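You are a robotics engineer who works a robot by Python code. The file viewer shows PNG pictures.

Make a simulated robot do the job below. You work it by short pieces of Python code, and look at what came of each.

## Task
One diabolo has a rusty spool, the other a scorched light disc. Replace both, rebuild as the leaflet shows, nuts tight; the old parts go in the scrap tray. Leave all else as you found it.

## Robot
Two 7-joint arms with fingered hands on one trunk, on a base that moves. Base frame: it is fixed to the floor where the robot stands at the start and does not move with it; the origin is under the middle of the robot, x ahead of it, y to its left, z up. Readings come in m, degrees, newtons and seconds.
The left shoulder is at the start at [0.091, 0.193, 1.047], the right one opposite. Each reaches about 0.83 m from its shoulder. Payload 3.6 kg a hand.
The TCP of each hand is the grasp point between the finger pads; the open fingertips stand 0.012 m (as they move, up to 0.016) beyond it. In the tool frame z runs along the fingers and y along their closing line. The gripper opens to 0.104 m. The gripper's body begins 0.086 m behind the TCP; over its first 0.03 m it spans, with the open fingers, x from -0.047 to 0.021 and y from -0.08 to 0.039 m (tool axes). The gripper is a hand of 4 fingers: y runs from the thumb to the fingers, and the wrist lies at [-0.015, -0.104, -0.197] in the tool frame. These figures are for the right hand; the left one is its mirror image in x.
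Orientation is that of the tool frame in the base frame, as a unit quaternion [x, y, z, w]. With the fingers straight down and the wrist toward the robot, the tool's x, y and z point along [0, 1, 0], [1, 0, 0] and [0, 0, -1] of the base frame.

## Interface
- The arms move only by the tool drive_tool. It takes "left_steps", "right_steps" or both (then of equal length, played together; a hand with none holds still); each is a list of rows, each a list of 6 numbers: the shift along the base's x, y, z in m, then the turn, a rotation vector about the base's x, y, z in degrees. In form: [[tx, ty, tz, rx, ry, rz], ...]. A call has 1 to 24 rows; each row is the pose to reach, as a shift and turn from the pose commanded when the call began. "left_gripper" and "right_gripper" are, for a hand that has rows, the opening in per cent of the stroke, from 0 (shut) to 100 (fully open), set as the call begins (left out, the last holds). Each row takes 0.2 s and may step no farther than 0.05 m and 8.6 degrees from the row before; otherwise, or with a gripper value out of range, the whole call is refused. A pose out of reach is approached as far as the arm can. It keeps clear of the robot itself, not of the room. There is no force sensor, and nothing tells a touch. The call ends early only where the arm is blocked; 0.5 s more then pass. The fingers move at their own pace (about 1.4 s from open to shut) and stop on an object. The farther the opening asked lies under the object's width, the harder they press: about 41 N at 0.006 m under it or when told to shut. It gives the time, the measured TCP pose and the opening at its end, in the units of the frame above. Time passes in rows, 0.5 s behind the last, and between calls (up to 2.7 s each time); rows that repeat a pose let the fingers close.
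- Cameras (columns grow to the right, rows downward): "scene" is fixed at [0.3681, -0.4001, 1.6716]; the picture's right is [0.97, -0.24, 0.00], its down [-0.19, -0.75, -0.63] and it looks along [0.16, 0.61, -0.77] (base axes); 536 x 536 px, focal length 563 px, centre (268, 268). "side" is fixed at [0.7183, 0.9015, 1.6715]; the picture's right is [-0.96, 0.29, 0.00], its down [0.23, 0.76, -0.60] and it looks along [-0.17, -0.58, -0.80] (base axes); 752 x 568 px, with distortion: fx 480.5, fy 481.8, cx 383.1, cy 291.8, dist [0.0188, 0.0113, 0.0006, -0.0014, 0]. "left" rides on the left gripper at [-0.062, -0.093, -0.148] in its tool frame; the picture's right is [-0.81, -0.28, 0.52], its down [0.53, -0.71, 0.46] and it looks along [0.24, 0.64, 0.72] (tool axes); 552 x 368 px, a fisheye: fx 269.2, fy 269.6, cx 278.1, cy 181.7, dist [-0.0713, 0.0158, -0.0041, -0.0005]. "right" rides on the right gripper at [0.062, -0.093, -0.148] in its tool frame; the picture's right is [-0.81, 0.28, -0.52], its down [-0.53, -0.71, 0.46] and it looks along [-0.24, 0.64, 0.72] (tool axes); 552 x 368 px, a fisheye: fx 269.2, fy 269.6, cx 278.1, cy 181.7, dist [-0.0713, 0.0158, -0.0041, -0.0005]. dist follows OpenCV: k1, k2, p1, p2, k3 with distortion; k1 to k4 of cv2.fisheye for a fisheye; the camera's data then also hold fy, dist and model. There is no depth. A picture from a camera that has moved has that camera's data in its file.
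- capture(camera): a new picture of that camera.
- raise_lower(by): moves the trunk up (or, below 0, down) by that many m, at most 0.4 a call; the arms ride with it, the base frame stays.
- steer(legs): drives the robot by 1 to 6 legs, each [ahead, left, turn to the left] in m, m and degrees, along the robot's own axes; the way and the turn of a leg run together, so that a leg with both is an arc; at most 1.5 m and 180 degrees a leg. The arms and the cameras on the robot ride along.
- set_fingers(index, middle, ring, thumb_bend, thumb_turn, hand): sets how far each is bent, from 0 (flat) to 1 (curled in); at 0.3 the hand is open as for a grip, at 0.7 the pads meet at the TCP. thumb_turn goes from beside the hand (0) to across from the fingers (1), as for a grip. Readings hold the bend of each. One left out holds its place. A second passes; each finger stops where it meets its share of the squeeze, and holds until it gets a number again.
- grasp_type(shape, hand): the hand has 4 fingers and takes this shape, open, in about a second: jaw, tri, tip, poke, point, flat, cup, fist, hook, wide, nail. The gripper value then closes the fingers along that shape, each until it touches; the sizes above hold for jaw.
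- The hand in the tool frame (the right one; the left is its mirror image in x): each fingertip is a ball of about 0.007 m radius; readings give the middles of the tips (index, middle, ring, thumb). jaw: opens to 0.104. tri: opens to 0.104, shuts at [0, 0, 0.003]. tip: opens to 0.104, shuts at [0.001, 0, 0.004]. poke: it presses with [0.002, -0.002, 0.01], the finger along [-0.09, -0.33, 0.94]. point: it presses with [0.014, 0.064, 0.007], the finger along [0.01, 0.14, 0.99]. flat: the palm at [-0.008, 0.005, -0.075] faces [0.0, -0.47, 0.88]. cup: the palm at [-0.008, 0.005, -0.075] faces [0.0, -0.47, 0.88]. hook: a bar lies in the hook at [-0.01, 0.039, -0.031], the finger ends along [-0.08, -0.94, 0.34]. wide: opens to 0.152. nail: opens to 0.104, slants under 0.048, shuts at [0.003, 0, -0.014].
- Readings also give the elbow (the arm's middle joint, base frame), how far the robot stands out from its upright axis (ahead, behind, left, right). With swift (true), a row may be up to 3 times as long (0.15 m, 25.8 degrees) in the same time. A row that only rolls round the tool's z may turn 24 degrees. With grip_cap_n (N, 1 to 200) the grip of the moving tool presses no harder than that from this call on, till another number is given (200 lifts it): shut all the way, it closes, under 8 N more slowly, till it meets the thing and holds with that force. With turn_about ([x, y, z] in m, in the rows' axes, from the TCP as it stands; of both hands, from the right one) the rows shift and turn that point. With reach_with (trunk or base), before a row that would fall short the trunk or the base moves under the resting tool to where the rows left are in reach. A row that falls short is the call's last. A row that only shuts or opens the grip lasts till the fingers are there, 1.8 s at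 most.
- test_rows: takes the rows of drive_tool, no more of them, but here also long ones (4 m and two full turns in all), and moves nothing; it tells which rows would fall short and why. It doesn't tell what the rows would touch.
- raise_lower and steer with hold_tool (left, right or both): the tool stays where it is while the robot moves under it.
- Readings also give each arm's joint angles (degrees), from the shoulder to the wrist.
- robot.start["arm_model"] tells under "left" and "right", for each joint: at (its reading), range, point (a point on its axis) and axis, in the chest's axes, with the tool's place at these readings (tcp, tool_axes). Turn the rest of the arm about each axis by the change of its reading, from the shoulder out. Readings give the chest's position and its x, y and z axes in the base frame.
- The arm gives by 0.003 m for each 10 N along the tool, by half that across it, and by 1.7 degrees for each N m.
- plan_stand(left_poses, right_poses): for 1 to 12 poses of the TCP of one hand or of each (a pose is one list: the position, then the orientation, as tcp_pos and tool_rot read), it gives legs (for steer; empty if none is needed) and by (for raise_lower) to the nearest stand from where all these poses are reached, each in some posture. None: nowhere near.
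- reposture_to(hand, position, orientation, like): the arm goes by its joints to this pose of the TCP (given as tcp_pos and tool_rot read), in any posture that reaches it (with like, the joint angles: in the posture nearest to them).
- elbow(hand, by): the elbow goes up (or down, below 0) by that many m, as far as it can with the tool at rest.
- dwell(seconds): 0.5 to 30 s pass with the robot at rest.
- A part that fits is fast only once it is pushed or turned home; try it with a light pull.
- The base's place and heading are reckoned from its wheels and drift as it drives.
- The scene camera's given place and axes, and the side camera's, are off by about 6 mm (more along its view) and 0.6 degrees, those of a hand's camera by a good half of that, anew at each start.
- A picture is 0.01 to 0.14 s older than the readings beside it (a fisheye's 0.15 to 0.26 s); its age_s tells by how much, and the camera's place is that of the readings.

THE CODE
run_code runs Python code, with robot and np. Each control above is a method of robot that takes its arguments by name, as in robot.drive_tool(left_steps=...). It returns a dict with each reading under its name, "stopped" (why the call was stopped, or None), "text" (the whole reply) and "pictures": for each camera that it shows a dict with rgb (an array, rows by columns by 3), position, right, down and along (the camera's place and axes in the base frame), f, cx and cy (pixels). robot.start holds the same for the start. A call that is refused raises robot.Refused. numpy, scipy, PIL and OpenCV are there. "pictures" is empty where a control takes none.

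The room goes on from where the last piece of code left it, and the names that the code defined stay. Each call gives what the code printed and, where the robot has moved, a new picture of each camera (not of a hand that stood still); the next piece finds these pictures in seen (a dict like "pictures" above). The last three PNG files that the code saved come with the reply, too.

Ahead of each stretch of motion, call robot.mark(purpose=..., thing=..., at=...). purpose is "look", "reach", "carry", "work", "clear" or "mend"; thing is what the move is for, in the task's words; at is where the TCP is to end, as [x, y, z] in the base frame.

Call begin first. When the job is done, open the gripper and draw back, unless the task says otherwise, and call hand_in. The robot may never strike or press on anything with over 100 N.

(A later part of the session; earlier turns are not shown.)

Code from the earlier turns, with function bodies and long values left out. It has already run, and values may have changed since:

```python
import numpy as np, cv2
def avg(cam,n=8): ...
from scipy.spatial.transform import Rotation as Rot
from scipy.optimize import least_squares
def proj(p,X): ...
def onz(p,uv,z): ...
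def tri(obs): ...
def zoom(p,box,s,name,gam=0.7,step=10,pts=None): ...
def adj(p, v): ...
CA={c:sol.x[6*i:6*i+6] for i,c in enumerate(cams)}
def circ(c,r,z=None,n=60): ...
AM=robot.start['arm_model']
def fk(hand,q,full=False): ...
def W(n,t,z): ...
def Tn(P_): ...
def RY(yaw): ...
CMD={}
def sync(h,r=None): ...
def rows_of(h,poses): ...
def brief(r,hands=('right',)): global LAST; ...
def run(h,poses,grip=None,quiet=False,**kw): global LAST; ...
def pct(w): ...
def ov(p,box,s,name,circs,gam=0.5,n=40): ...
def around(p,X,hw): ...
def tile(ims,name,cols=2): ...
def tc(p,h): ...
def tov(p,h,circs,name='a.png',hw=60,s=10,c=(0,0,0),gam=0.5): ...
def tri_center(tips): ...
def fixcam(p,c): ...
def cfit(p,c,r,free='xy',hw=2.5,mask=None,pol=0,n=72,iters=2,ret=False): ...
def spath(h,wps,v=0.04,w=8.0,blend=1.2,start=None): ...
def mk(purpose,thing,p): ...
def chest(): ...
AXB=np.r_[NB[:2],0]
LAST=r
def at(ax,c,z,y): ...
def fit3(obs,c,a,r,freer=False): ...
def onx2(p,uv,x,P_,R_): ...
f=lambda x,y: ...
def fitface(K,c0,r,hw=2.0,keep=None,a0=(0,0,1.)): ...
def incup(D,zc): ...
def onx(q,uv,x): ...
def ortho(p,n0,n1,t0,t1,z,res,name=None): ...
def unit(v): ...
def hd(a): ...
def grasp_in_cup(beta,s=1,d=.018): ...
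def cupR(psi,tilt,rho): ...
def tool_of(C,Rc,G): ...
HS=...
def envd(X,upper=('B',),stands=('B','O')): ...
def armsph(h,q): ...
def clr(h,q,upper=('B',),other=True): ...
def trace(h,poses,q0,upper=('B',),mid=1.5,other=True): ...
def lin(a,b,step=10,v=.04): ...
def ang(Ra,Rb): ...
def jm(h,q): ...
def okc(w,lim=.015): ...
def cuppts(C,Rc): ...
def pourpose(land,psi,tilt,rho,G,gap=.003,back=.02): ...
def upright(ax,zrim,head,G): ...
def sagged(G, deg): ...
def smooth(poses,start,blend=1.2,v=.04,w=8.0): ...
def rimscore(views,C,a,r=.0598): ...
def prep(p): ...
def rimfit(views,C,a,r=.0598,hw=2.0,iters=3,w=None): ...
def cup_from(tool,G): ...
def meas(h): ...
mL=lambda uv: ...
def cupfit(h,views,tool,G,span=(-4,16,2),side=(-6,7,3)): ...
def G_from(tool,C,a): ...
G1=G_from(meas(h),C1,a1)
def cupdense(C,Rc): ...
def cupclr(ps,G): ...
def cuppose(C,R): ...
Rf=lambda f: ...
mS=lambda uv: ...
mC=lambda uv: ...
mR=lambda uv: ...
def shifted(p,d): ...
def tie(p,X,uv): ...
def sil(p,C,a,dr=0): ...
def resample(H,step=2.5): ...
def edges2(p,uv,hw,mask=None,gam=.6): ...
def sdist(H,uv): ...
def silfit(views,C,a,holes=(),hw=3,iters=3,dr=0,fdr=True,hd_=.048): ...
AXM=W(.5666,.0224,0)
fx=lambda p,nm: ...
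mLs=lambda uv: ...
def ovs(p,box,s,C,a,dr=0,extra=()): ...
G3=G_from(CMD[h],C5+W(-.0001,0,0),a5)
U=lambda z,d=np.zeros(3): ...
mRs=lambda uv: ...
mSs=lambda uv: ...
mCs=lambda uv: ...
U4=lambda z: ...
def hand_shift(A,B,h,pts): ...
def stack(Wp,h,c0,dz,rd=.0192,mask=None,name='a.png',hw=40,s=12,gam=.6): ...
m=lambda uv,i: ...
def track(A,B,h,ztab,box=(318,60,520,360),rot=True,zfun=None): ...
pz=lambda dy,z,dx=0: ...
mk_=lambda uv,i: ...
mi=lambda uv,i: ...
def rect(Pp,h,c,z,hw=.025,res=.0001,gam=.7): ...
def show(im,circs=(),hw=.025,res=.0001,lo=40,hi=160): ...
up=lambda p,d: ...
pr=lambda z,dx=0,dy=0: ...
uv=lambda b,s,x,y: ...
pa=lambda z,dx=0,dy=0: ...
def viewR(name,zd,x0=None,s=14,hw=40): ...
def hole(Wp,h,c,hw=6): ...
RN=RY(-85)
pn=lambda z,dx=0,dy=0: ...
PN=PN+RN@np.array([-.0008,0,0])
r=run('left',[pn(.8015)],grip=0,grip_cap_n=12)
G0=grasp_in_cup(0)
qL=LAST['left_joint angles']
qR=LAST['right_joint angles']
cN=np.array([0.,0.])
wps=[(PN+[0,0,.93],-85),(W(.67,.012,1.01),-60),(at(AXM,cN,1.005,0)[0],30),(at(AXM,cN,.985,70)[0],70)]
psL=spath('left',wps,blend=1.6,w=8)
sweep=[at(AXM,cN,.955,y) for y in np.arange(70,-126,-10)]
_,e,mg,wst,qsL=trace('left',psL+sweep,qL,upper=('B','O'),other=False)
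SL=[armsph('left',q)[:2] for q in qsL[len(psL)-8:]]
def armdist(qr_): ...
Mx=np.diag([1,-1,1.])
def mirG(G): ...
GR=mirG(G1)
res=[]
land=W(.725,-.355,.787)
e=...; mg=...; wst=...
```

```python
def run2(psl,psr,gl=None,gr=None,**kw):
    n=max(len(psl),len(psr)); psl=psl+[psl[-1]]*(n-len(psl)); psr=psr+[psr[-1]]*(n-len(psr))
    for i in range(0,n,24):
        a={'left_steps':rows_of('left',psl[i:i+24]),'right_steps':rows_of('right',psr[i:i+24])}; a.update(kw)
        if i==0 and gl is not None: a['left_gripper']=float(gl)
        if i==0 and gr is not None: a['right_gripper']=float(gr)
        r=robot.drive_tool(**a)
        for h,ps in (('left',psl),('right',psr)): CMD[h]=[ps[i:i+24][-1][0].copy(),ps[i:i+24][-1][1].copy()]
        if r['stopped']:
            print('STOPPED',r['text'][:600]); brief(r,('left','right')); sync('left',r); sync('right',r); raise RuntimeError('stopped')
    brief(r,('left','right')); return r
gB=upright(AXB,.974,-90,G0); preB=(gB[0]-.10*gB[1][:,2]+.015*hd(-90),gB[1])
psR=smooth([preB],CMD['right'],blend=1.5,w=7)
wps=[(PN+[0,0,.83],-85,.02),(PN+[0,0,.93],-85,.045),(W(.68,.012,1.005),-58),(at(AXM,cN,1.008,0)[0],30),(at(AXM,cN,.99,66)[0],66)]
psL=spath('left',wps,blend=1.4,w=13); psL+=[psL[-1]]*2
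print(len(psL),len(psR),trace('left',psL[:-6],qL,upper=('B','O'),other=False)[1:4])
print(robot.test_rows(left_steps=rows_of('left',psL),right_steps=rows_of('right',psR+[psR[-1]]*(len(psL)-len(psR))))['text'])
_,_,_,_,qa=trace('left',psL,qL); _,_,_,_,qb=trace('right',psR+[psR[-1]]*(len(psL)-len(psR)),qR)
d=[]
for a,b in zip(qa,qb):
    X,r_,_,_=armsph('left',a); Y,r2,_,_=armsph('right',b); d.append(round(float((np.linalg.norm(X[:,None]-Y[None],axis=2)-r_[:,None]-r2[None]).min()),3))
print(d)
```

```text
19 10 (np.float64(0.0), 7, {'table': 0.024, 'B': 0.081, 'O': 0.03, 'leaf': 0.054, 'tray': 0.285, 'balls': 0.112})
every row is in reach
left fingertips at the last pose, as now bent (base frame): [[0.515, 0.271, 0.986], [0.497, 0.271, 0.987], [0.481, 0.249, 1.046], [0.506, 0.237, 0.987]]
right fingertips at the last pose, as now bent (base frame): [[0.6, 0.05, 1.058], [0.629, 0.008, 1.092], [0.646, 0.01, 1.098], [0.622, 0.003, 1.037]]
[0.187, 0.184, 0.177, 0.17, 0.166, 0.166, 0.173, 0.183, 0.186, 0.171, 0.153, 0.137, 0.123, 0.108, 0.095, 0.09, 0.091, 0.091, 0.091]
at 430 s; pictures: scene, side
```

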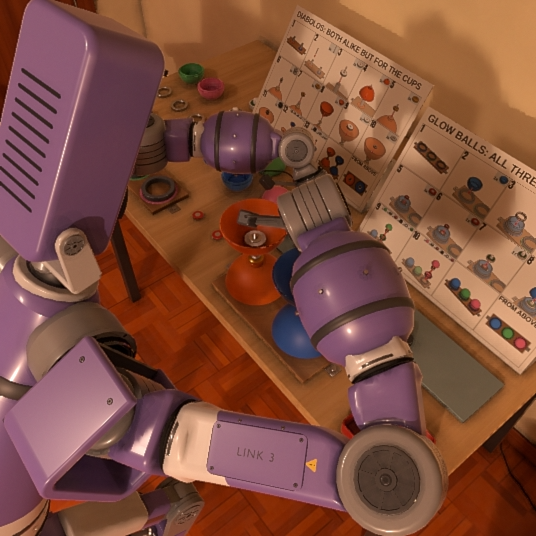

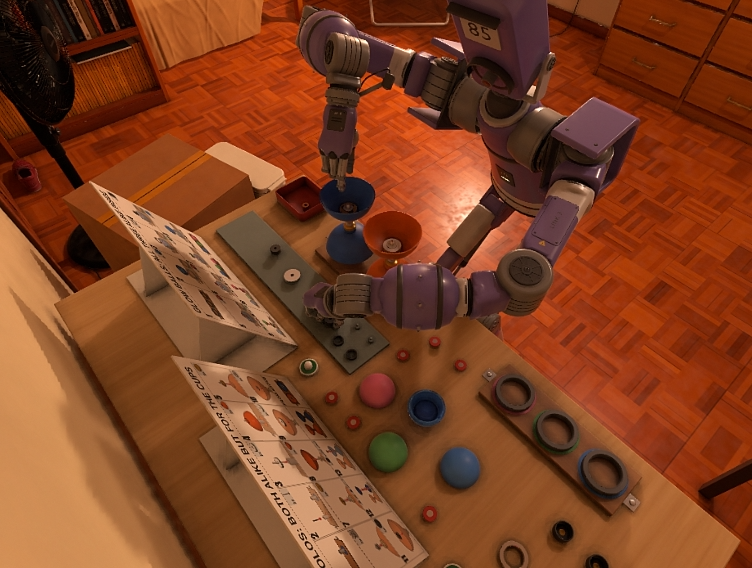

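```python
mk('carry','nut',at(AXM,cN,.956,66)[0])
r=run2(psL,psR,swift=True)
W38=avg('left',8); R38=avg('right',8)
uvh=hole(W38,'left',np.r_[0,0,-.002])
for z in (-.003,-.0015): print(z,onz(tc(W38,'left'),uvh,z))
q=tc(W38,'left')
xd,e,n_=cfit(q,np.r_[0,0,.99-.935],.0192,'xy',hw=4,pol=-1,mask=lambda uv,i:uv[0]>309); print(xd,e,n_)
xm,e,n_=cfit(q,np.r_[0,0,.99-.974],.0595,'xyz',hw=3,mask=lambda uv,i:uv[0]>290 or uv[1]>300,n=120); print(xm,e,n_)
tov(W38,'left',[circ(np.r_[onz(q,uvh,-.002)],.0128),circ(xd[:3],.0192),circ(np.r_[0,0,.99-.9465],.003,n=16),circ(xm[:3],.0595,n=120)],hw=60,s=9,c=(0,0,.03),gam=.5);
```

```text
t=434.7 stopped=None
 left: T=[0.5682 0.0241 0.9885] yaw=65.9 err(mm,T)=[ 1.6  1.7 -1.5] roterr=[-0.05 -0.1  -0.14] w=0.0 q=[157.4, 10.2, -99.3, 103.9, 104.2, -113.6, 152.6] elbow=[0.4818 0.222  1.2187]
   tips=[[-0.008, 0.0031, 0.0044], [0.0093, 0.0026, 0.0032], [0.025, -0.004, -0.0648], [-0.0006, -0.0028, 0.0021]] bend=[0.7, 0.71, 1.0, 0.7, 1.0]
 right: T=[ 0.5679 -0.2325  1.0499] yaw=89.8 err(mm,T)=[ 0.9 -2.  -0.7] roterr=[-0.01  0.   -0.16] w=0.0405 q=[128.8, 72.8, -70.7, 94.6, 147.7, -83.2, -59.0] elbow=[ 0.3275 -0.4807  1.0771]
   tips=[[-0.0002, 0.028, 0.0036], [-0.0099, -0.0032, -0.0474], [-0.0251, -0.0069, -0.0548], [0.0, -0.0286, 0.0024]] bend=[0.54, 0.93, 0.95, 0.55, 1.0]
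-0.003 [-0.0043 -0.0036 -0.003 ]
-0.0015 [-0.0037 -0.0027 -0.0015]
[-0.0005  0.0006  0.055   0.0192] 0.217 41
[-0.0007  0.0004  0.0149  0.0595] 0.152 56
at 436 s; pictures: scene, right, left, side, a.png
```

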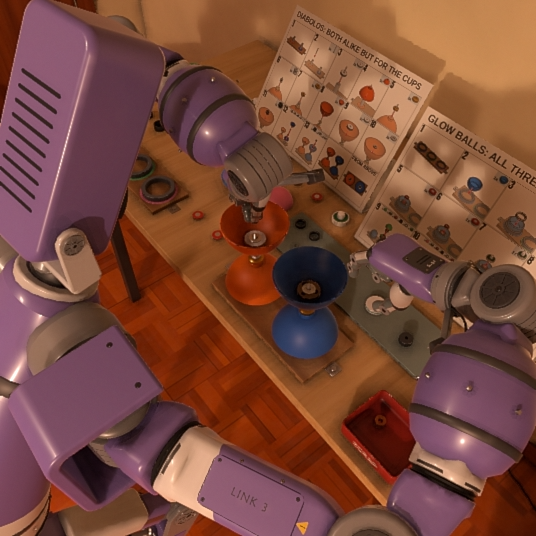

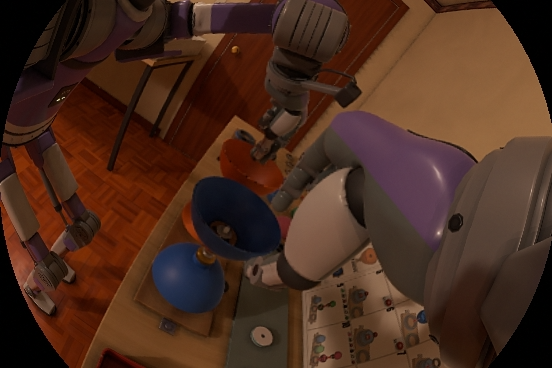

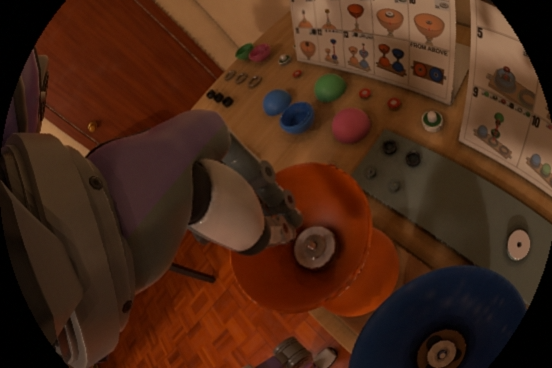

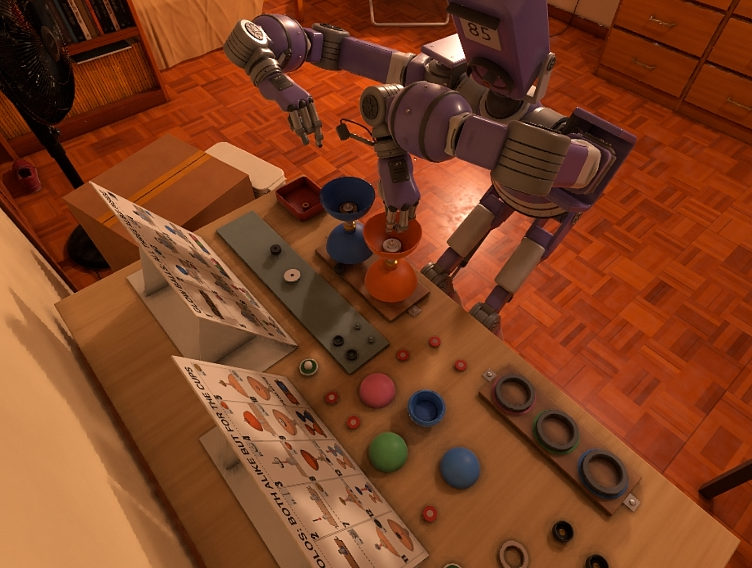

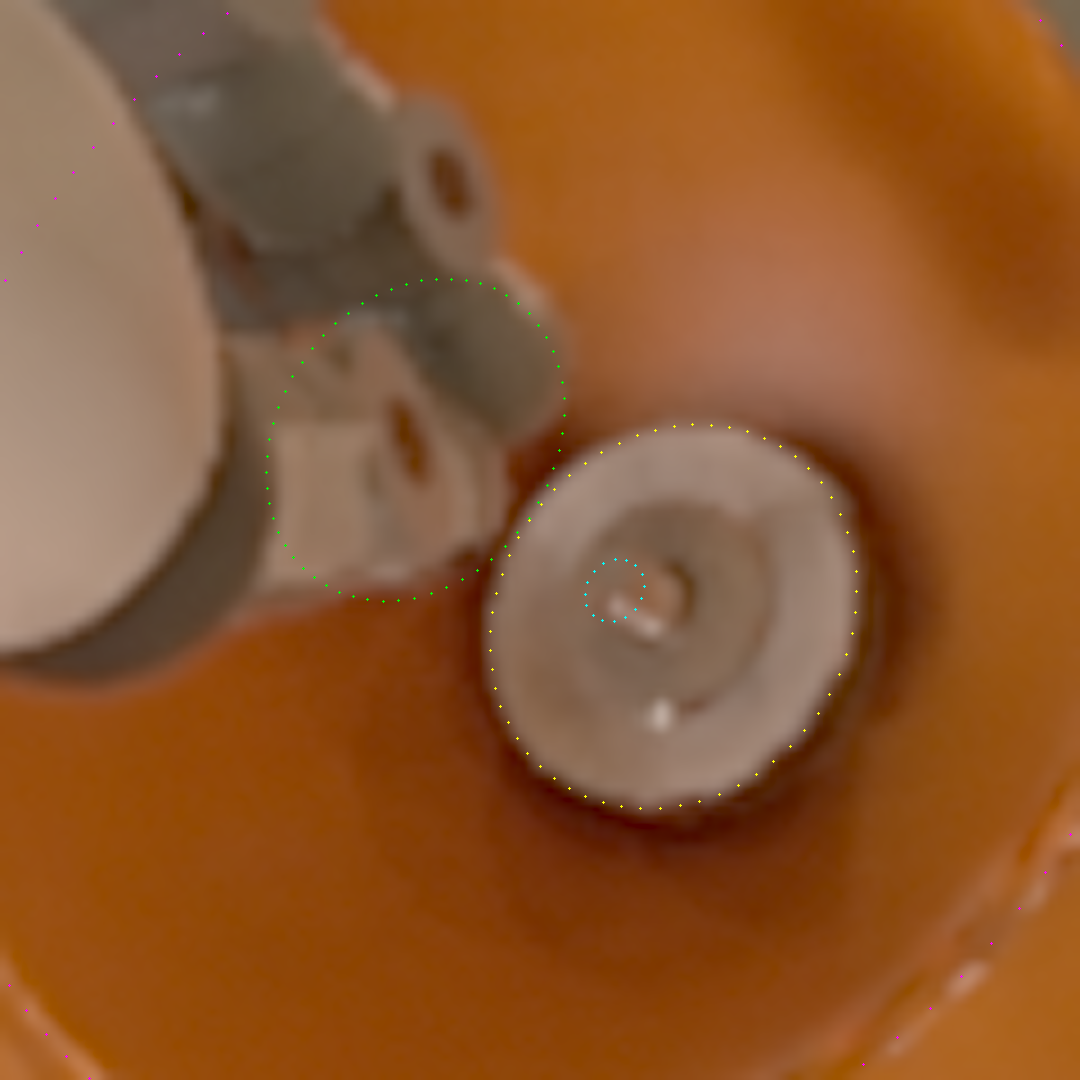

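```python
Sd=avg('side',8); Sc=avg('scene',8)
a=zoom(Sd,(300,220,420,320),5,None,gam=.55,step=20)
b=zoom(R38,(170,230,290,330),5,None,gam=.5,step=20)
c=zoom(Sc,(250,240,370,340),5,None,gam=.55,step=20)
d=zoom(W38,(350,200,470,300),5,None,gam=.5,step=20)
tile([a,b,c,d],'a.png')
```

```text
at 436 s; pictures: a.png
```

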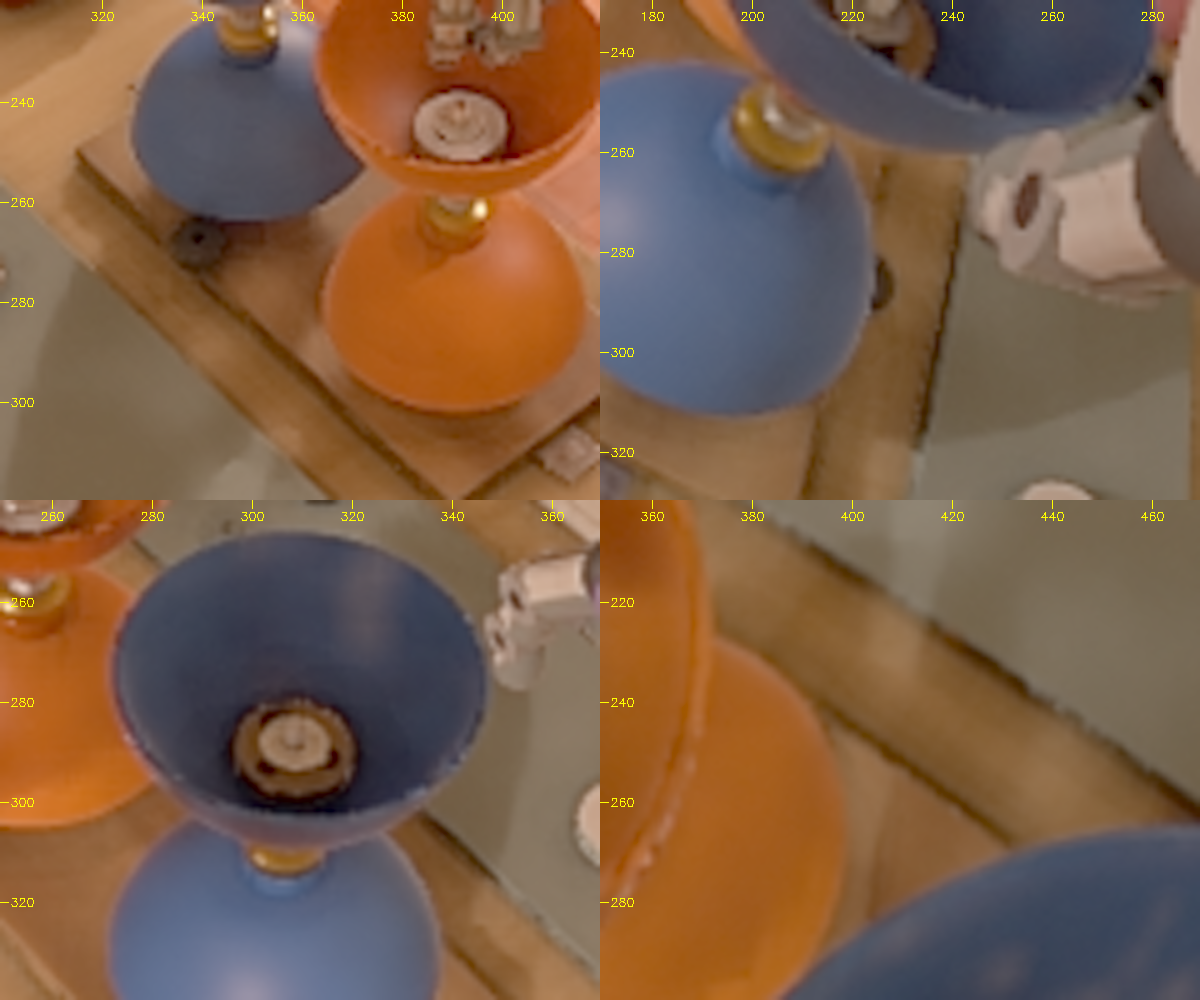

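```python
ps_=fixcam(Sd,'side'); pr_=adj(R38,CA['right'])
Sd=avg('side',24); ps_=fixcam(Sd,'side'); R38=avg('right',24); pr_=adj(R38,CA['right'])
for z in (.795,.80,.805,.81): 
    X=onz(ps_,np.array([339.2,267.3]),z); print(z,Tn(X),'dist to blue axle',np.linalg.norm(X[:2]-AXB[:2]), proj(pr_,X))
print('blue nut',Tn(onz(ps_,np.array([275.5,247.5]),.803)),'new disc',Tn(onz(ps_,np.array([291.7,275]),.796)))
for nm,u in (('board corner top',(315.6,250.4)),('board far edge',(386,318.5)),('board edge2',(350,283.5))):
    print(nm,[Tn(onz(ps_,np.array(u),z)) for z in (.785,.791)])
a=zoom(Sd,(324,252,356,284),18,None,gam=.45,step=5)
b=zoom(Sd,(260,233,292,265),18,None,gam=.45,step=5)
c=zoom(R38,(208,270,240,302),18,None,gam=.45,step=5)
d=zoom(Sd,(300,225,372,297),8,None,gam=.5,step=10)
tile([a,b,c,d],'a.png')
```

```text
0.795 [ 0.6216 -0.0987  0.795 ] dist to blue axle 0.05899000450810198 [[216.8481 287.9568]]
0.8 [ 0.6239 -0.0952  0.8   ] dist to blue axle 0.06252408487205272 [[219.7137 285.72  ]]
0.805 [ 0.6263 -0.0917  0.805 ] dist to blue axle 0.06613874693406586 [[222.5942 283.4626]]
0.81 [ 0.6286 -0.0882  0.81  ] dist to blue axle 0.06982147665745932 [[225.4882 281.1855]]
blue nut [ 0.7015 -0.244   0.803 ] new disc [ 0.7192 -0.1533  0.796 ]
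board corner top [array([ 0.6265, -0.1865,  0.785 ]), array([ 0.6293, -0.1817,  0.791 ])]
board far edge [array([0.6313, 0.078 , 0.785 ]), array([0.634 , 0.0809, 0.791 ])]
board edge2 [array([ 0.6287, -0.0506,  0.785 ]), array([ 0.6314, -0.0468,  0.791 ])]
at 436 s; pictures: a.png
```

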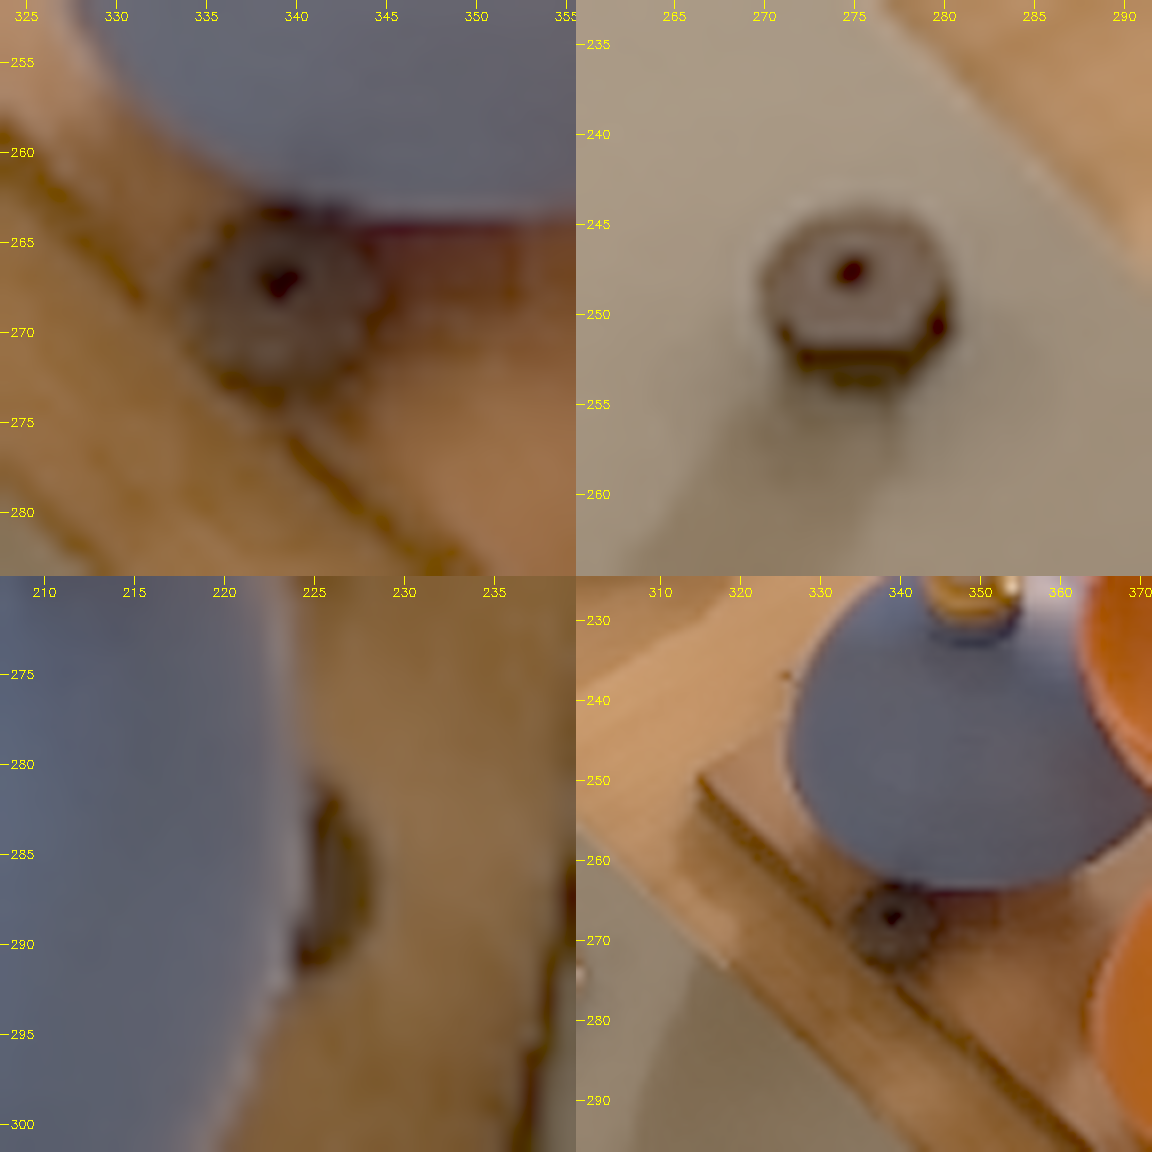

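```python
print(np.round(HS,3))
NP=W(.6265,-.091,.802)
def RL(yaw,lean): return RY(yaw)@Rot.from_euler('y',lean,degrees=True).as_matrix()
qR=LAST['right_joint angles']; qL=LAST['left_joint angles']
for yaw in (100,110,118):
    for lean in (0,8,15,22):
        Rg=RL(yaw,lean); g=(NP-Rg@[0,0,.0035],Rg); pre=(g[0]+.05*hd(yaw-90)+[0,0,.025],Rg)
        way=[(W(.66,-.20,1.03),RL(95,lean/2)),(W(.705,-.11,.95),Rg),(pre[0]+W(.012,0,.035),Rg),pre]
        ps=smooth(way,CMD['right'],blend=1.5)
        q,e,mg,w1,_=trace('right',ps,qR,upper=('B','O'),other=False)
        q2,e2,mg2,w2,_=trace('right',lin(pre,g,v=.01),q,upper=('B','O'),other=False)
        X,r_,E,Wr=armsph('right',q2); dB=envd(X,('B',))['B']-r_; k=np.argsort(dB)[:4]
        print(yaw,lean,len(ps),e,mg,mg2,{a:w1[a] for a in ('B','O','leaf')},{a:w2[a] for a in ('B','O','leaf')},k,np.round(dB[k],3),np.round(dB[len(HS):].min(),3))
```

```text
[[ 0.     0.02  -0.02   0.018]
 [ 0.    -0.025 -0.03   0.016]
 [-0.015  0.025 -0.05   0.028]
 [ 0.002 -0.04  -0.06   0.022]
 [-0.012  0.005 -0.095  0.035]
 [-0.012 -0.03  -0.12   0.035]
 [-0.015 -0.07  -0.15   0.045]
 [-0.015 -0.104 -0.197  0.055]
 [ 0.062 -0.093 -0.148  0.025]]
100 0 11 0.0 19 39 {'B': 0.006, 'O': 0.065, 'leaf': 0.112} {'B': -0.006, 'O': 0.033, 'leaf': 0.119} [6 1 8 0] [-0.006 -0.004 -0.004  0.   ] 0.008
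100 8 11 0.0 16 32 {'B': 0.02, 'O': 0.067, 'leaf': 0.085} {'B': -0.003, 'O': 0.034, 'leaf': 0.092} [ 8  1  0 16] [-0.003 -0.     0.002  0.005] 0.005
100 15 12 0.0 11 26 {'B': 0.018, 'O': 0.069, 'leaf': 0.061} {'B': 0.002, 'O': 0.035, 'leaf': 0.068} [ 8  1  0 16] [0.002 0.003 0.004 0.006] 0.006
100 22 12 0.0 4 19 {'B': 0.012, 'O': 0.07, 'leaf': 0.037} {'B': 0.006, 'O': 0.036, 'leaf': 0.044} [ 0 15  1 16] [0.006 0.007 0.007 0.009] 0.007
110 0 11 0.0 18 33 {'B': 0.013, 'O': 0.057, 'leaf': 0.098} {'B': -0.002, 'O': 0.031, 'leaf': 0.105} [ 0  1  6 16] [-0.002 -0.001  0.001  0.003] 0.003
110 8 12 0.0 12 26 {'B': 0.011, 'O': 0.059, 'leaf': 0.072} {'B': 0.0, 'O': 0.032, 'leaf': 0.079} [ 0 16  1 15] [0.    0.001 0.004 0.006] 0.001
110 15 12 0.0 5 20 {'B': 0.007, 'O': 0.06, 'leaf': 0.049} {'B': 0.001, 'O': 0.033, 'leaf': 0.056} [15 16  0  1] [0.001 0.002 0.002 0.007] 0.001
110 22 12 0.0327 1 14 {'B': 0.003, 'O': 0.061, 'leaf': 0.026} {'B': -0.002, 'O': 0.033, 'leaf': 0.033} [15 14  0 16] [-0.002  0.002  0.004  0.005] -0.002
118 0 12 0.0 14 29 {'B': 0.007, 'O': 0.05, 'leaf': 0.088} {'B': -0.004, 'O': 0.028, 'leaf': 0.095} [ 0 16  1  6] [-0.004 -0.     0.003  0.007] -0.0
118 8 12 0.0 7 22 {'B': 0.006, 'O': 0.051, 'leaf': 0.064} {'B': -0.002, 'O': 0.028, 'leaf': 0.071} [16  0 15  1] [-0.002 -0.002 -0.001  0.007] -0.002
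118 15 12 0.0109 1 16 {'B': 0.002, 'O': 0.052, 'leaf': 0.042} {'B': -0.005, 'O': 0.028, 'leaf': 0.049} [15 16  0 14] [-0.005 -0.001 -0.     0.002] -0.005
118 22 12 0.0492 1 9 {'B': -0.003, 'O': 0.053, 'leaf': 0.021} {'B': -0.008, 'O': 0.029, 'leaf': 0.027} [15 14  0 16] [-0.008 -0.008  0.002  0.003] -0.008
at 436 s; pictures: none, as the robot has not moved
```

```python
print(AM['right']['range'])
def ike(h,pose,q0,ez):
    cp,ca=chest(); rg=np.array(AM[h]['range'],float)
    def f(q):
        p,R,pts,ax=fk(h,q,True)
        return np.r_[(cp+ca@p-pose[0])*100,Rot.from_matrix(ca@R@pose[1].T).as_rotvec()*20,((cp+ca@pts[3])[2]-ez)*5]
    s=least_squares(f,np.clip(q0,rg[:,0]+.1,rg[:,1]-.1),bounds=(rg[:,0],rg[:,1]),x_scale=10); q=s.x
    return q,np.linalg.norm(s.fun[:6])/100,np.min(np.minimum(q-rg[:,0],rg[:,1]-q))
for yaw,lean in ((100,15),(105,12),(105,18),(112,12)):
    Rg=RL(yaw,lean); g=(NP-Rg@[0,0,.0035],Rg); q=np.array(qR,float)
    q=trace('right',lin(CMD['right'],g),q,other=False)[0]
    print('model elbow',Tn(armsph('right',q)[2]))
    for ez in (.95,1.0,1.05,1.1,1.15):
        q,e,mg=ike('right',g,q,ez); X,r_,E,Wr=armsph('right',q); dB=envd(X,('B',))['B']-r_
        print(yaw,lean,ez,Tn(E),round(e,4),round(mg),np.round(q),'forearm',dB[len(HS):].min().round(3),'hand',dB[4:len(HS)].min().round(3))
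```

```text
[[-66.0, 170.0], [-23.0, 147.0], [-147.0, 147.0], [2.0, 144.0], [-164.0, 164.0], [-115.0, 115.0], [-172.0, 172.0]]
model elbow [ 0.4744 -0.3501  0.9998]
100 15 0.95 [ 0.4676 -0.3345  0.95  ] 0.0 22 [ 99.  32. -59.  78. 104. -93. -53.] forearm 0.0 hand 0.002
100 15 1.0 [ 0.4744 -0.35    1.    ] 0.0 33 [112.  35. -80.  78. 118. -82. -57.] forearm 0.008 hand 0.002
100 15 1.05 [ 0.481  -0.3492  1.05  ] 0.0 31 [ 125.   35. -102.   78.  133.  -73.  -64.] forearm 0.014 hand 0.002
100 15 1.1 [ 0.4872 -0.3319  1.1   ] 0.0 13 [ 137.   31. -123.   78.  151.  -65.  -74.] forearm 0.019 hand 0.002
100 15 1.15 [ 0.4907 -0.3115  1.1296] 0.0001 0 [ 144.   26. -137.   78.  164.  -62.  -82.] forearm 0.021 hand 0.002
model elbow [ 0.4752 -0.349   1.0008]
105 12 0.95 [ 0.4684 -0.3331  0.95  ] 0.0 21 [ 99.  31. -59.  78. 103. -94. -57.] forearm -0.003 hand 0.004
105 12 1.0 [ 0.4751 -0.3489  1.    ] 0.0 32 [112.  35. -80.  78. 117. -83. -61.] forearm 0.005 hand 0.004
105 12 1.05 [ 0.4813 -0.3486  1.05  ] 0.0 33 [ 125.   35. -101.   78.  131.  -74.  -68.] forearm 0.012 hand 0.004
105 12 1.1 [ 0.4871 -0.332   1.1   ] 0.0 15 [ 137.   31. -122.   78.  149.  -66.  -78.] forearm 0.017 hand 0.004
105 12 1.15 [ 0.4908 -0.308   1.1347] 0.0001 0 [ 145.   25. -138.   78.  164.  -62.  -87.] forearm 0.02 hand 0.004
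model elbow [ 0.4852 -0.3304  1.    ]
105 18 0.95 [ 0.478  -0.3141  0.95  ] 0.0 16 [100.  27. -58.  71. 104. -99. -57.] forearm -0.004 hand 0.012
105 18 1.0 [ 0.4853 -0.3304  1.    ] 0.0 27 [112.  31. -81.  71. 120. -88. -61.] forearm 0.005 hand 0.012
105 18 1.05 [ 0.4919 -0.3288  1.05  ] 0.0 28 [ 125.   31. -103.   71.  136.  -79.  -68.] forearm 0.012 hand 0.012
105 18 1.1 [ 0.4979 -0.3086  1.1   ] 0.0 9 [ 137.   26. -126.   71.  155.  -72.  -79.] forearm 0.017 hand 0.012
105 18 1.15 [ 0.4998 -0.2946  1.119 ] 0.0001 0 [ 141.   23. -136.   71.  164.  -70.  -84.] forearm 0.018 hand 0.012
model elbow [ 0.483  -0.3355  1.0017]
112 12 0.95 [ 0.4758 -0.3186  0.95  ] 0.0 16 [100.  28. -58.  75. 102. -99. -63.] forearm -0.008 hand 0.012
112 12 1.0 [ 0.4828 -0.3352  1.    ] 0.0 27 [112.  32. -80.  75. 117. -88. -67.] forearm 0.001 hand 0.012
112 12 1.05 [ 0.4889 -0.3348  1.05  ] 0.0 32 [ 125.   32. -101.   75.  132.  -78.  -74.] forearm 0.009 hand 0.012
112 12 1.1 [ 0.4942 -0.3173  1.1   ] 0.0 14 [ 137.   28. -123.   75.  150.  -71.  -84.] forearm 0.015 hand 0.012
112 12 1.15 [ 0.4969 -0.2944  1.1316] 0.0001 0 [ 144.   23. -138.   75.  164.  -67.  -93.] forearm 0.018 hand 0.012
at 436 s; pictures: none, as the robot has not moved
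```

```python
YN,LN=105,15
Rg=RL(YN,LN); gN=(NP-Rg@[0,0,.0035],Rg); preN=(gN[0]+.055*hd(YN-90)+[0,0,.03],Rg)
way=[(W(.66,-.205,1.04),RL(95,8)),(W(.715,-.115,.97),RL(100,12)),(preN[0]+W(.015,0,.04),Rg,.035),(preN[0],Rg,.02)]
psR=smooth(way,CMD['right'],blend=1.8,v=.035)
psL=spath('left',[(W(.567,.03,1.025),60),(W(.56,.20,1.03),-60)],blend=1.2,w=8)
n=max(len(psL),len(psR))+1; psL+=[psL[-1]]*(n-len(psL)); psR+=[psR[-1]]*(n-len(psR))
a_=trace('left',psL[1:],qL,upper=('B','O'),other=False); b_=trace('right',psR,qR,upper=('B','O'),other=False); print(n,a_[1:4],b_[1:4])
d=[]
for a,b in zip(a_[4],b_[4][1:]):
    X,r_,_,_=armsph('left',a); Y,r2,_,_=armsph('right',b); d.append(round(float((np.linalg.norm(X[:,None]-Y[None],axis=2)-r_[:,None]-r2[None]).min()),3))
print(d)
print([ (round(clr('right',q,('B','O'),False)['B'],3), round(armsph('right',q)[2][2],3)) for q in b_[4]])
print(robot.test_rows(left_steps=rows_of('left',psL),right_steps=rows_of('right',psR))['text'])
```

```text
19 (np.float64(0.0), 2, {'table': 0.239, 'B': 0.094, 'O': 0.052, 'leaf': 0.307, 'tray': 0.371, 'balls': 0.245}) (np.float64(0.0), 10, {'table': 0.05, 'B': 0.013, 'O': 0.069, 'leaf': 0.05, 'tray': 0.133, 'balls': 0.194})
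[0.106, 0.124, 0.148, 0.172, 0.196, 0.2, 0.197, 0.196, 0.199, 0.202, 0.211, 0.222, 0.23, 0.238, 0.246, 0.254, 0.257, 0.257]
[(0.09, np.float64(1.076)), (0.085, np.float64(1.082)), (0.082, np.float64(1.094)), (0.079, np.float64(1.107)), (0.071, np.float64(1.109)), (0.063, np.float64(1.103)), (0.064, np.float64(1.098)), (0.069, np.float64(1.089)), (0.071, np.float64(1.074)), (0.059, np.float64(1.056)), (0.038, np.float64(1.04)), (0.024, np.float64(1.027)), (0.017, np.float64(1.017)), (0.014, np.float64(1.014)), (0.014, np.float64(1.013)), (0.013, np.float64(1.013)), (0.013, np.float64(1.012)), (0.013, np.float64(1.012)), (0.013, np.float64(1.011))]
every row is in reach
left fingertips at the last pose, as now bent (base frame): [[0.423, 0.406, 1.026], [0.433, 0.422, 1.027], [0.437, 0.438, 1.095], [0.424, 0.417, 1.028]]
right fingertips at the last pose, as now bent (base frame): [[0.632, 0.234, 0.832], [0.669, 0.223, 0.879], [0.685, 0.232, 0.882], [0.668, 0.191, 0.833]]
at 436 s; pictures: scene, side
```

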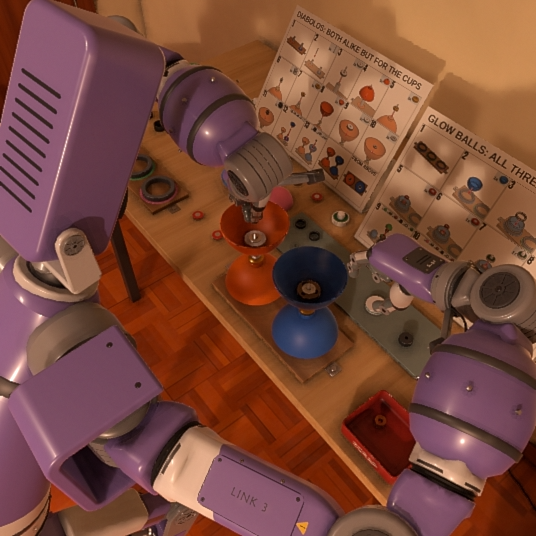

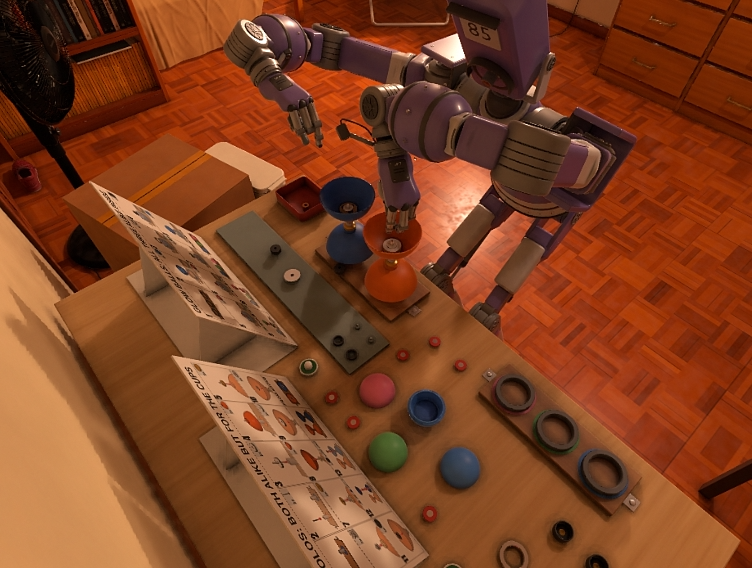

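```python
way=[(W(.66,-.205,1.04),RL(95,8)),(W(.71,-.115,.97),RL(100,12)),(preN[0]+W(.008,0,.032),Rg,.025)]
psR=smooth(way,CMD['right'],blend=2.0,v=.025,w=4)
print(len(psR),len(psL))
mk('mend','nut',gN[0])
r=run2(psL,psR,gl=pct(.04))
print(clr('right',np.array(r['right_joint angles']),('B','O')))
R39=avg('right',10); pr_=adj(R39,CA['right'])
ov(pr_,around(pr_,NP,40),14,'a.png',[circ(NP+[0,0,.005],.0128),circ(np.r_[AXB[:2],.813],.06,n=200)],gam=.45);
```

```text
18 19
t=439.7 stopped=None
 left: T=[0.5612 0.2003 1.03  ] yaw=-59.9 err(mm,T)=[ 1.2  0.3 -0. ] roterr=[-0.22 -0.24  0.07] w=0.0379 q=[139.2, 71.2, -72.8, 116.5, 114.8, -78.0, -8.7] elbow=[0.3366 0.4799 1.0986]
   tips=[[-0.0077, 0.0276, 0.004], [0.0073, 0.0276, 0.0036], [0.025, -0.0069, -0.0548], [-0.0001, -0.0284, 0.0028]] bend=[0.55, 0.55, 0.95, 0.55, 1.0]
 right: T=[ 0.6916 -0.0773  0.8676] yaw=104.8 err(mm,T)=[ 3.1 -0.8  0.2] roterr=[-0.    0.02 -0.21] w=0.0405 q=[122.8, 20.0, -85.7, 48.6, 125.6, -94.7, -69.4] elbow=[ 0.5156 -0.2712  1.048 ]
   tips=[[-0.0002, 0.028, 0.0036], [-0.0099, -0.0032, -0.0474], [-0.0251, -0.0069, -0.0548], [0.0, -0.0286, 0.0024]] bend=[0.54, 0.93, 0.95, 0.55, 1.0]
{'table': 0.08137570642789806, 'B': 0.03737553876710728, 'O': 0.08427874619014804, 'leaf': 0.05218030862421907, 'tray': 0.1713401739179611, 'balls': 0.2066531365079029, 'arm': 0.2488049650415948}
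at 440 s; pictures: scene, right, left, side, a.png
```

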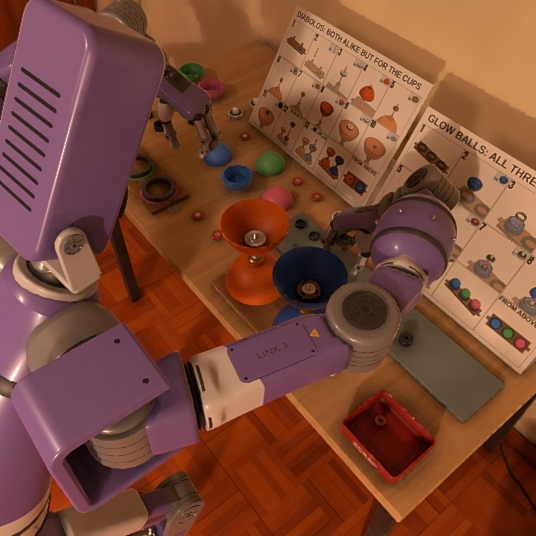

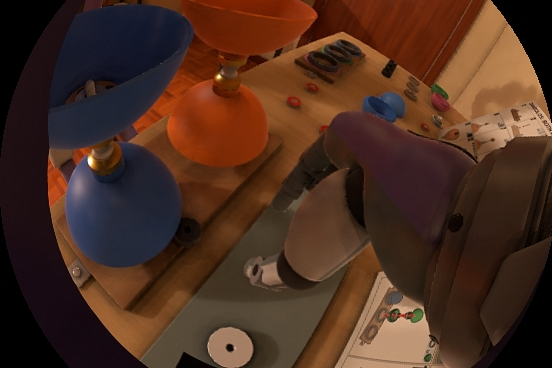

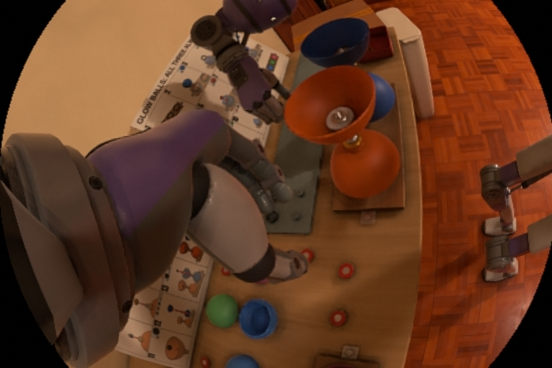

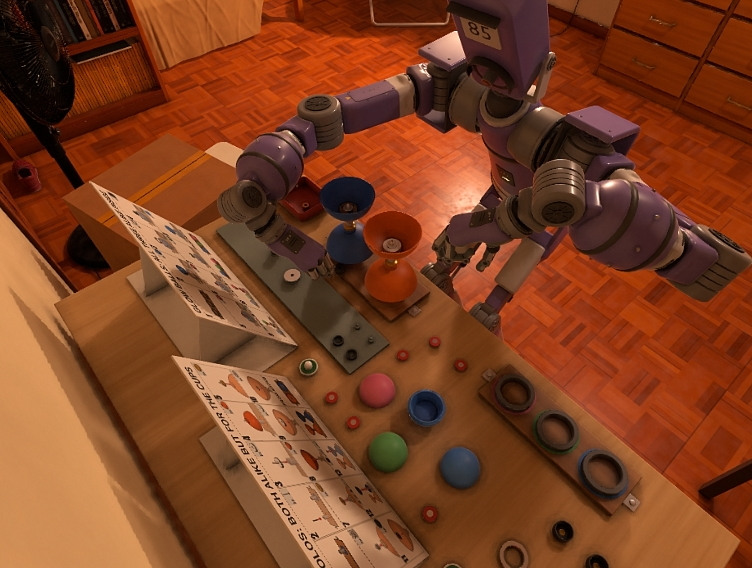

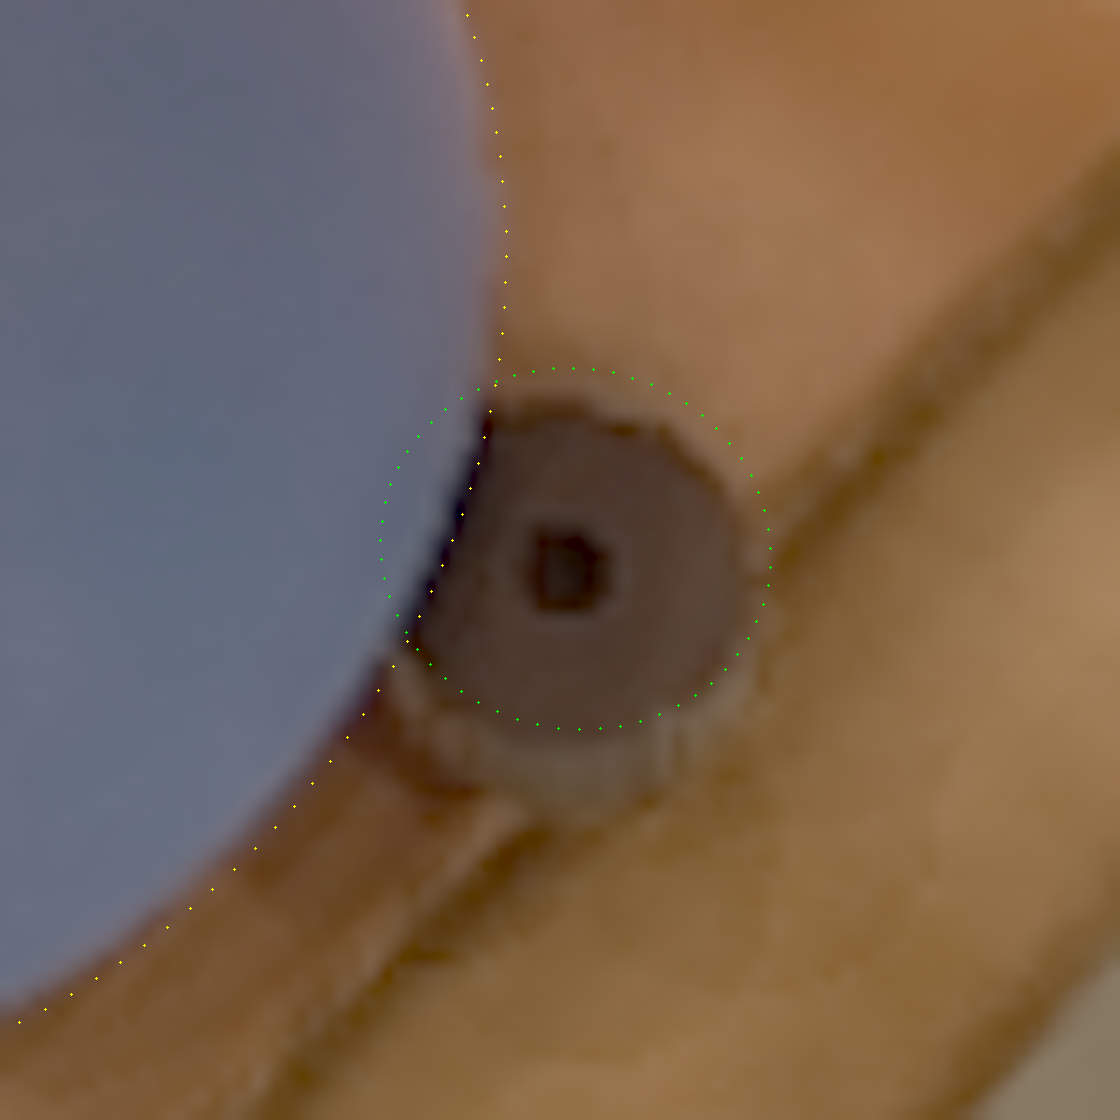

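```python
b=around(pr_,NP,40); u1=uv(b,14,567,570)
X,res=tri([(pr_,u1),(ps_,np.array([339.1,267.2]))]); print(Tn(X),res)
for z in (.80,.803,.806,.809): print(Tn(onz(pr_,u1,z)))
# reference: the new disc on the mat and the rim
xd,e,n_=cfit(pr_,W(.719,-.154,.796),.0194,'xyz',hw=4,pol=-1,mask=lambda uv,i:uv[1]<364); print('new disc',Tn(xd[:3]),e)
xr_,e,n_=cfit(pr_,np.r_[AXB[:2],.813],.06,'xyz',hw=3,mask=lambda uv,i:uv[0]>80 and uv[1]>195 and not(uv[0]>170 and 215<uv[1]<240),n=200); print('rim',Tn(xr_[:3]),e,n_)
print(LAST['chest position'],LAST['chest axes'])
qR=LAST['right_joint angles']
for yaw,lean in ((105,15),(110,15),(105,10)):
    Rg=RL(yaw,lean); g=(NP-Rg@[0,0,.0035],Rg)
    for ez in (1.0,1.03,1.06):
        q,e,mg=ike('right',g,np.array(qR,float),ez); X_,r_,E,Wr=armsph('right',q); dB=envd(X_,('B',))['B']-r_
        print(yaw,lean,ez,Tn(E),round(e,4),round(mg),np.round(q),'forearm',dB[len(HS):].min().round(3),'hand',dB[4:len(HS)].min().round(3))
print(trace('right',lin(CMD['right'],gN,v=.02),qR,upper=('B','O'),mid=0)[:4])
ov(pr_,around(pr_,NP,25),22,'a.png',[circ(onz(pr_,u1,.804),.0128),circ(onz(pr_,u1,.804)-[0,0,.011],.0128),circ(xr_[:3],.06,n=200)],gam=.45);
```

```text
[ 0.6265 -0.092   0.8051] [array([-0.1, -0.2]), array([-0.1,  0.1])]
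[ 0.6251 -0.0902  0.8   ]
[ 0.6261 -0.0913  0.803 ]
[ 0.627  -0.0923  0.806 ]
[ 0.6279 -0.0934  0.809 ]
new disc [ 0.7189 -0.1535  0.792 ] 0.105
rim [ 0.5663 -0.121   0.8148] 0.097 62
[0.1759, 0.0827, 1.0692] [[0.7475, 0.337, -0.5724], [-0.4109, 0.9117, 0.0001], [0.5219, 0.2351, 0.82]]
105 15 1.0 [ 0.4796 -0.339   1.    ] 0.0 29 [112.  33. -80.  75. 118. -86. -61.] forearm 0.005 hand 0.008
105 15 1.03 [ 0.4836 -0.3404  1.03  ] 0.0 35 [120.  34. -93.  75. 127. -80. -65.] forearm 0.009 hand 0.008
105 15 1.06 [ 0.4873 -0.336   1.06  ] 0.0 27 [ 127.   32. -106.   75.  137.  -75.  -70.] forearm 0.013 hand 0.008
110 15 1.0 [ 0.4851 -0.3285  1.    ] 0.0 26 [112.  31. -80.  72. 118. -89. -66.] forearm 0.002 hand 0.013
110 15 1.03 [ 0.489 -0.33   1.03 ] 0.0 32 [120.  31. -94.  72. 127. -83. -69.] forearm 0.007 hand 0.013
110 15 1.06 [ 0.4926 -0.3254  1.06  ] 0.0 27 [ 127.   30. -107.   72.  137.  -78.  -74.] forearm 0.01 hand 0.013
105 10 1.0 [ 0.4709 -0.3539  1.    ] 0.0 34 [111.  36. -79.  80. 116. -81. -62.] forearm 0.005 hand 0.003
105 10 1.03 [ 0.4747 -0.3557  1.03  ] 0.0 40 [119.  37. -92.  80. 124. -75. -65.] forearm 0.009 hand 0.003
105 10 1.06 [ 0.4783 -0.3521  1.06  ] 0.0 31 [ 127.   36. -105.   80.  133.  -70.  -70.] forearm 0.013 hand 0.003
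(array([116.0328,  33.5497, -87.4008,  74.646 , 123.0543, -82.396 , -63.3485]), np.float64(0.0), 23, {'table': 0.02, 'B': 0.003, 'O': 0.034, 'leaf': 0.061, 'tray': 0.129, 'balls': 0.205, 'arm': 0.25})
at 440 s; pictures: a.png
```

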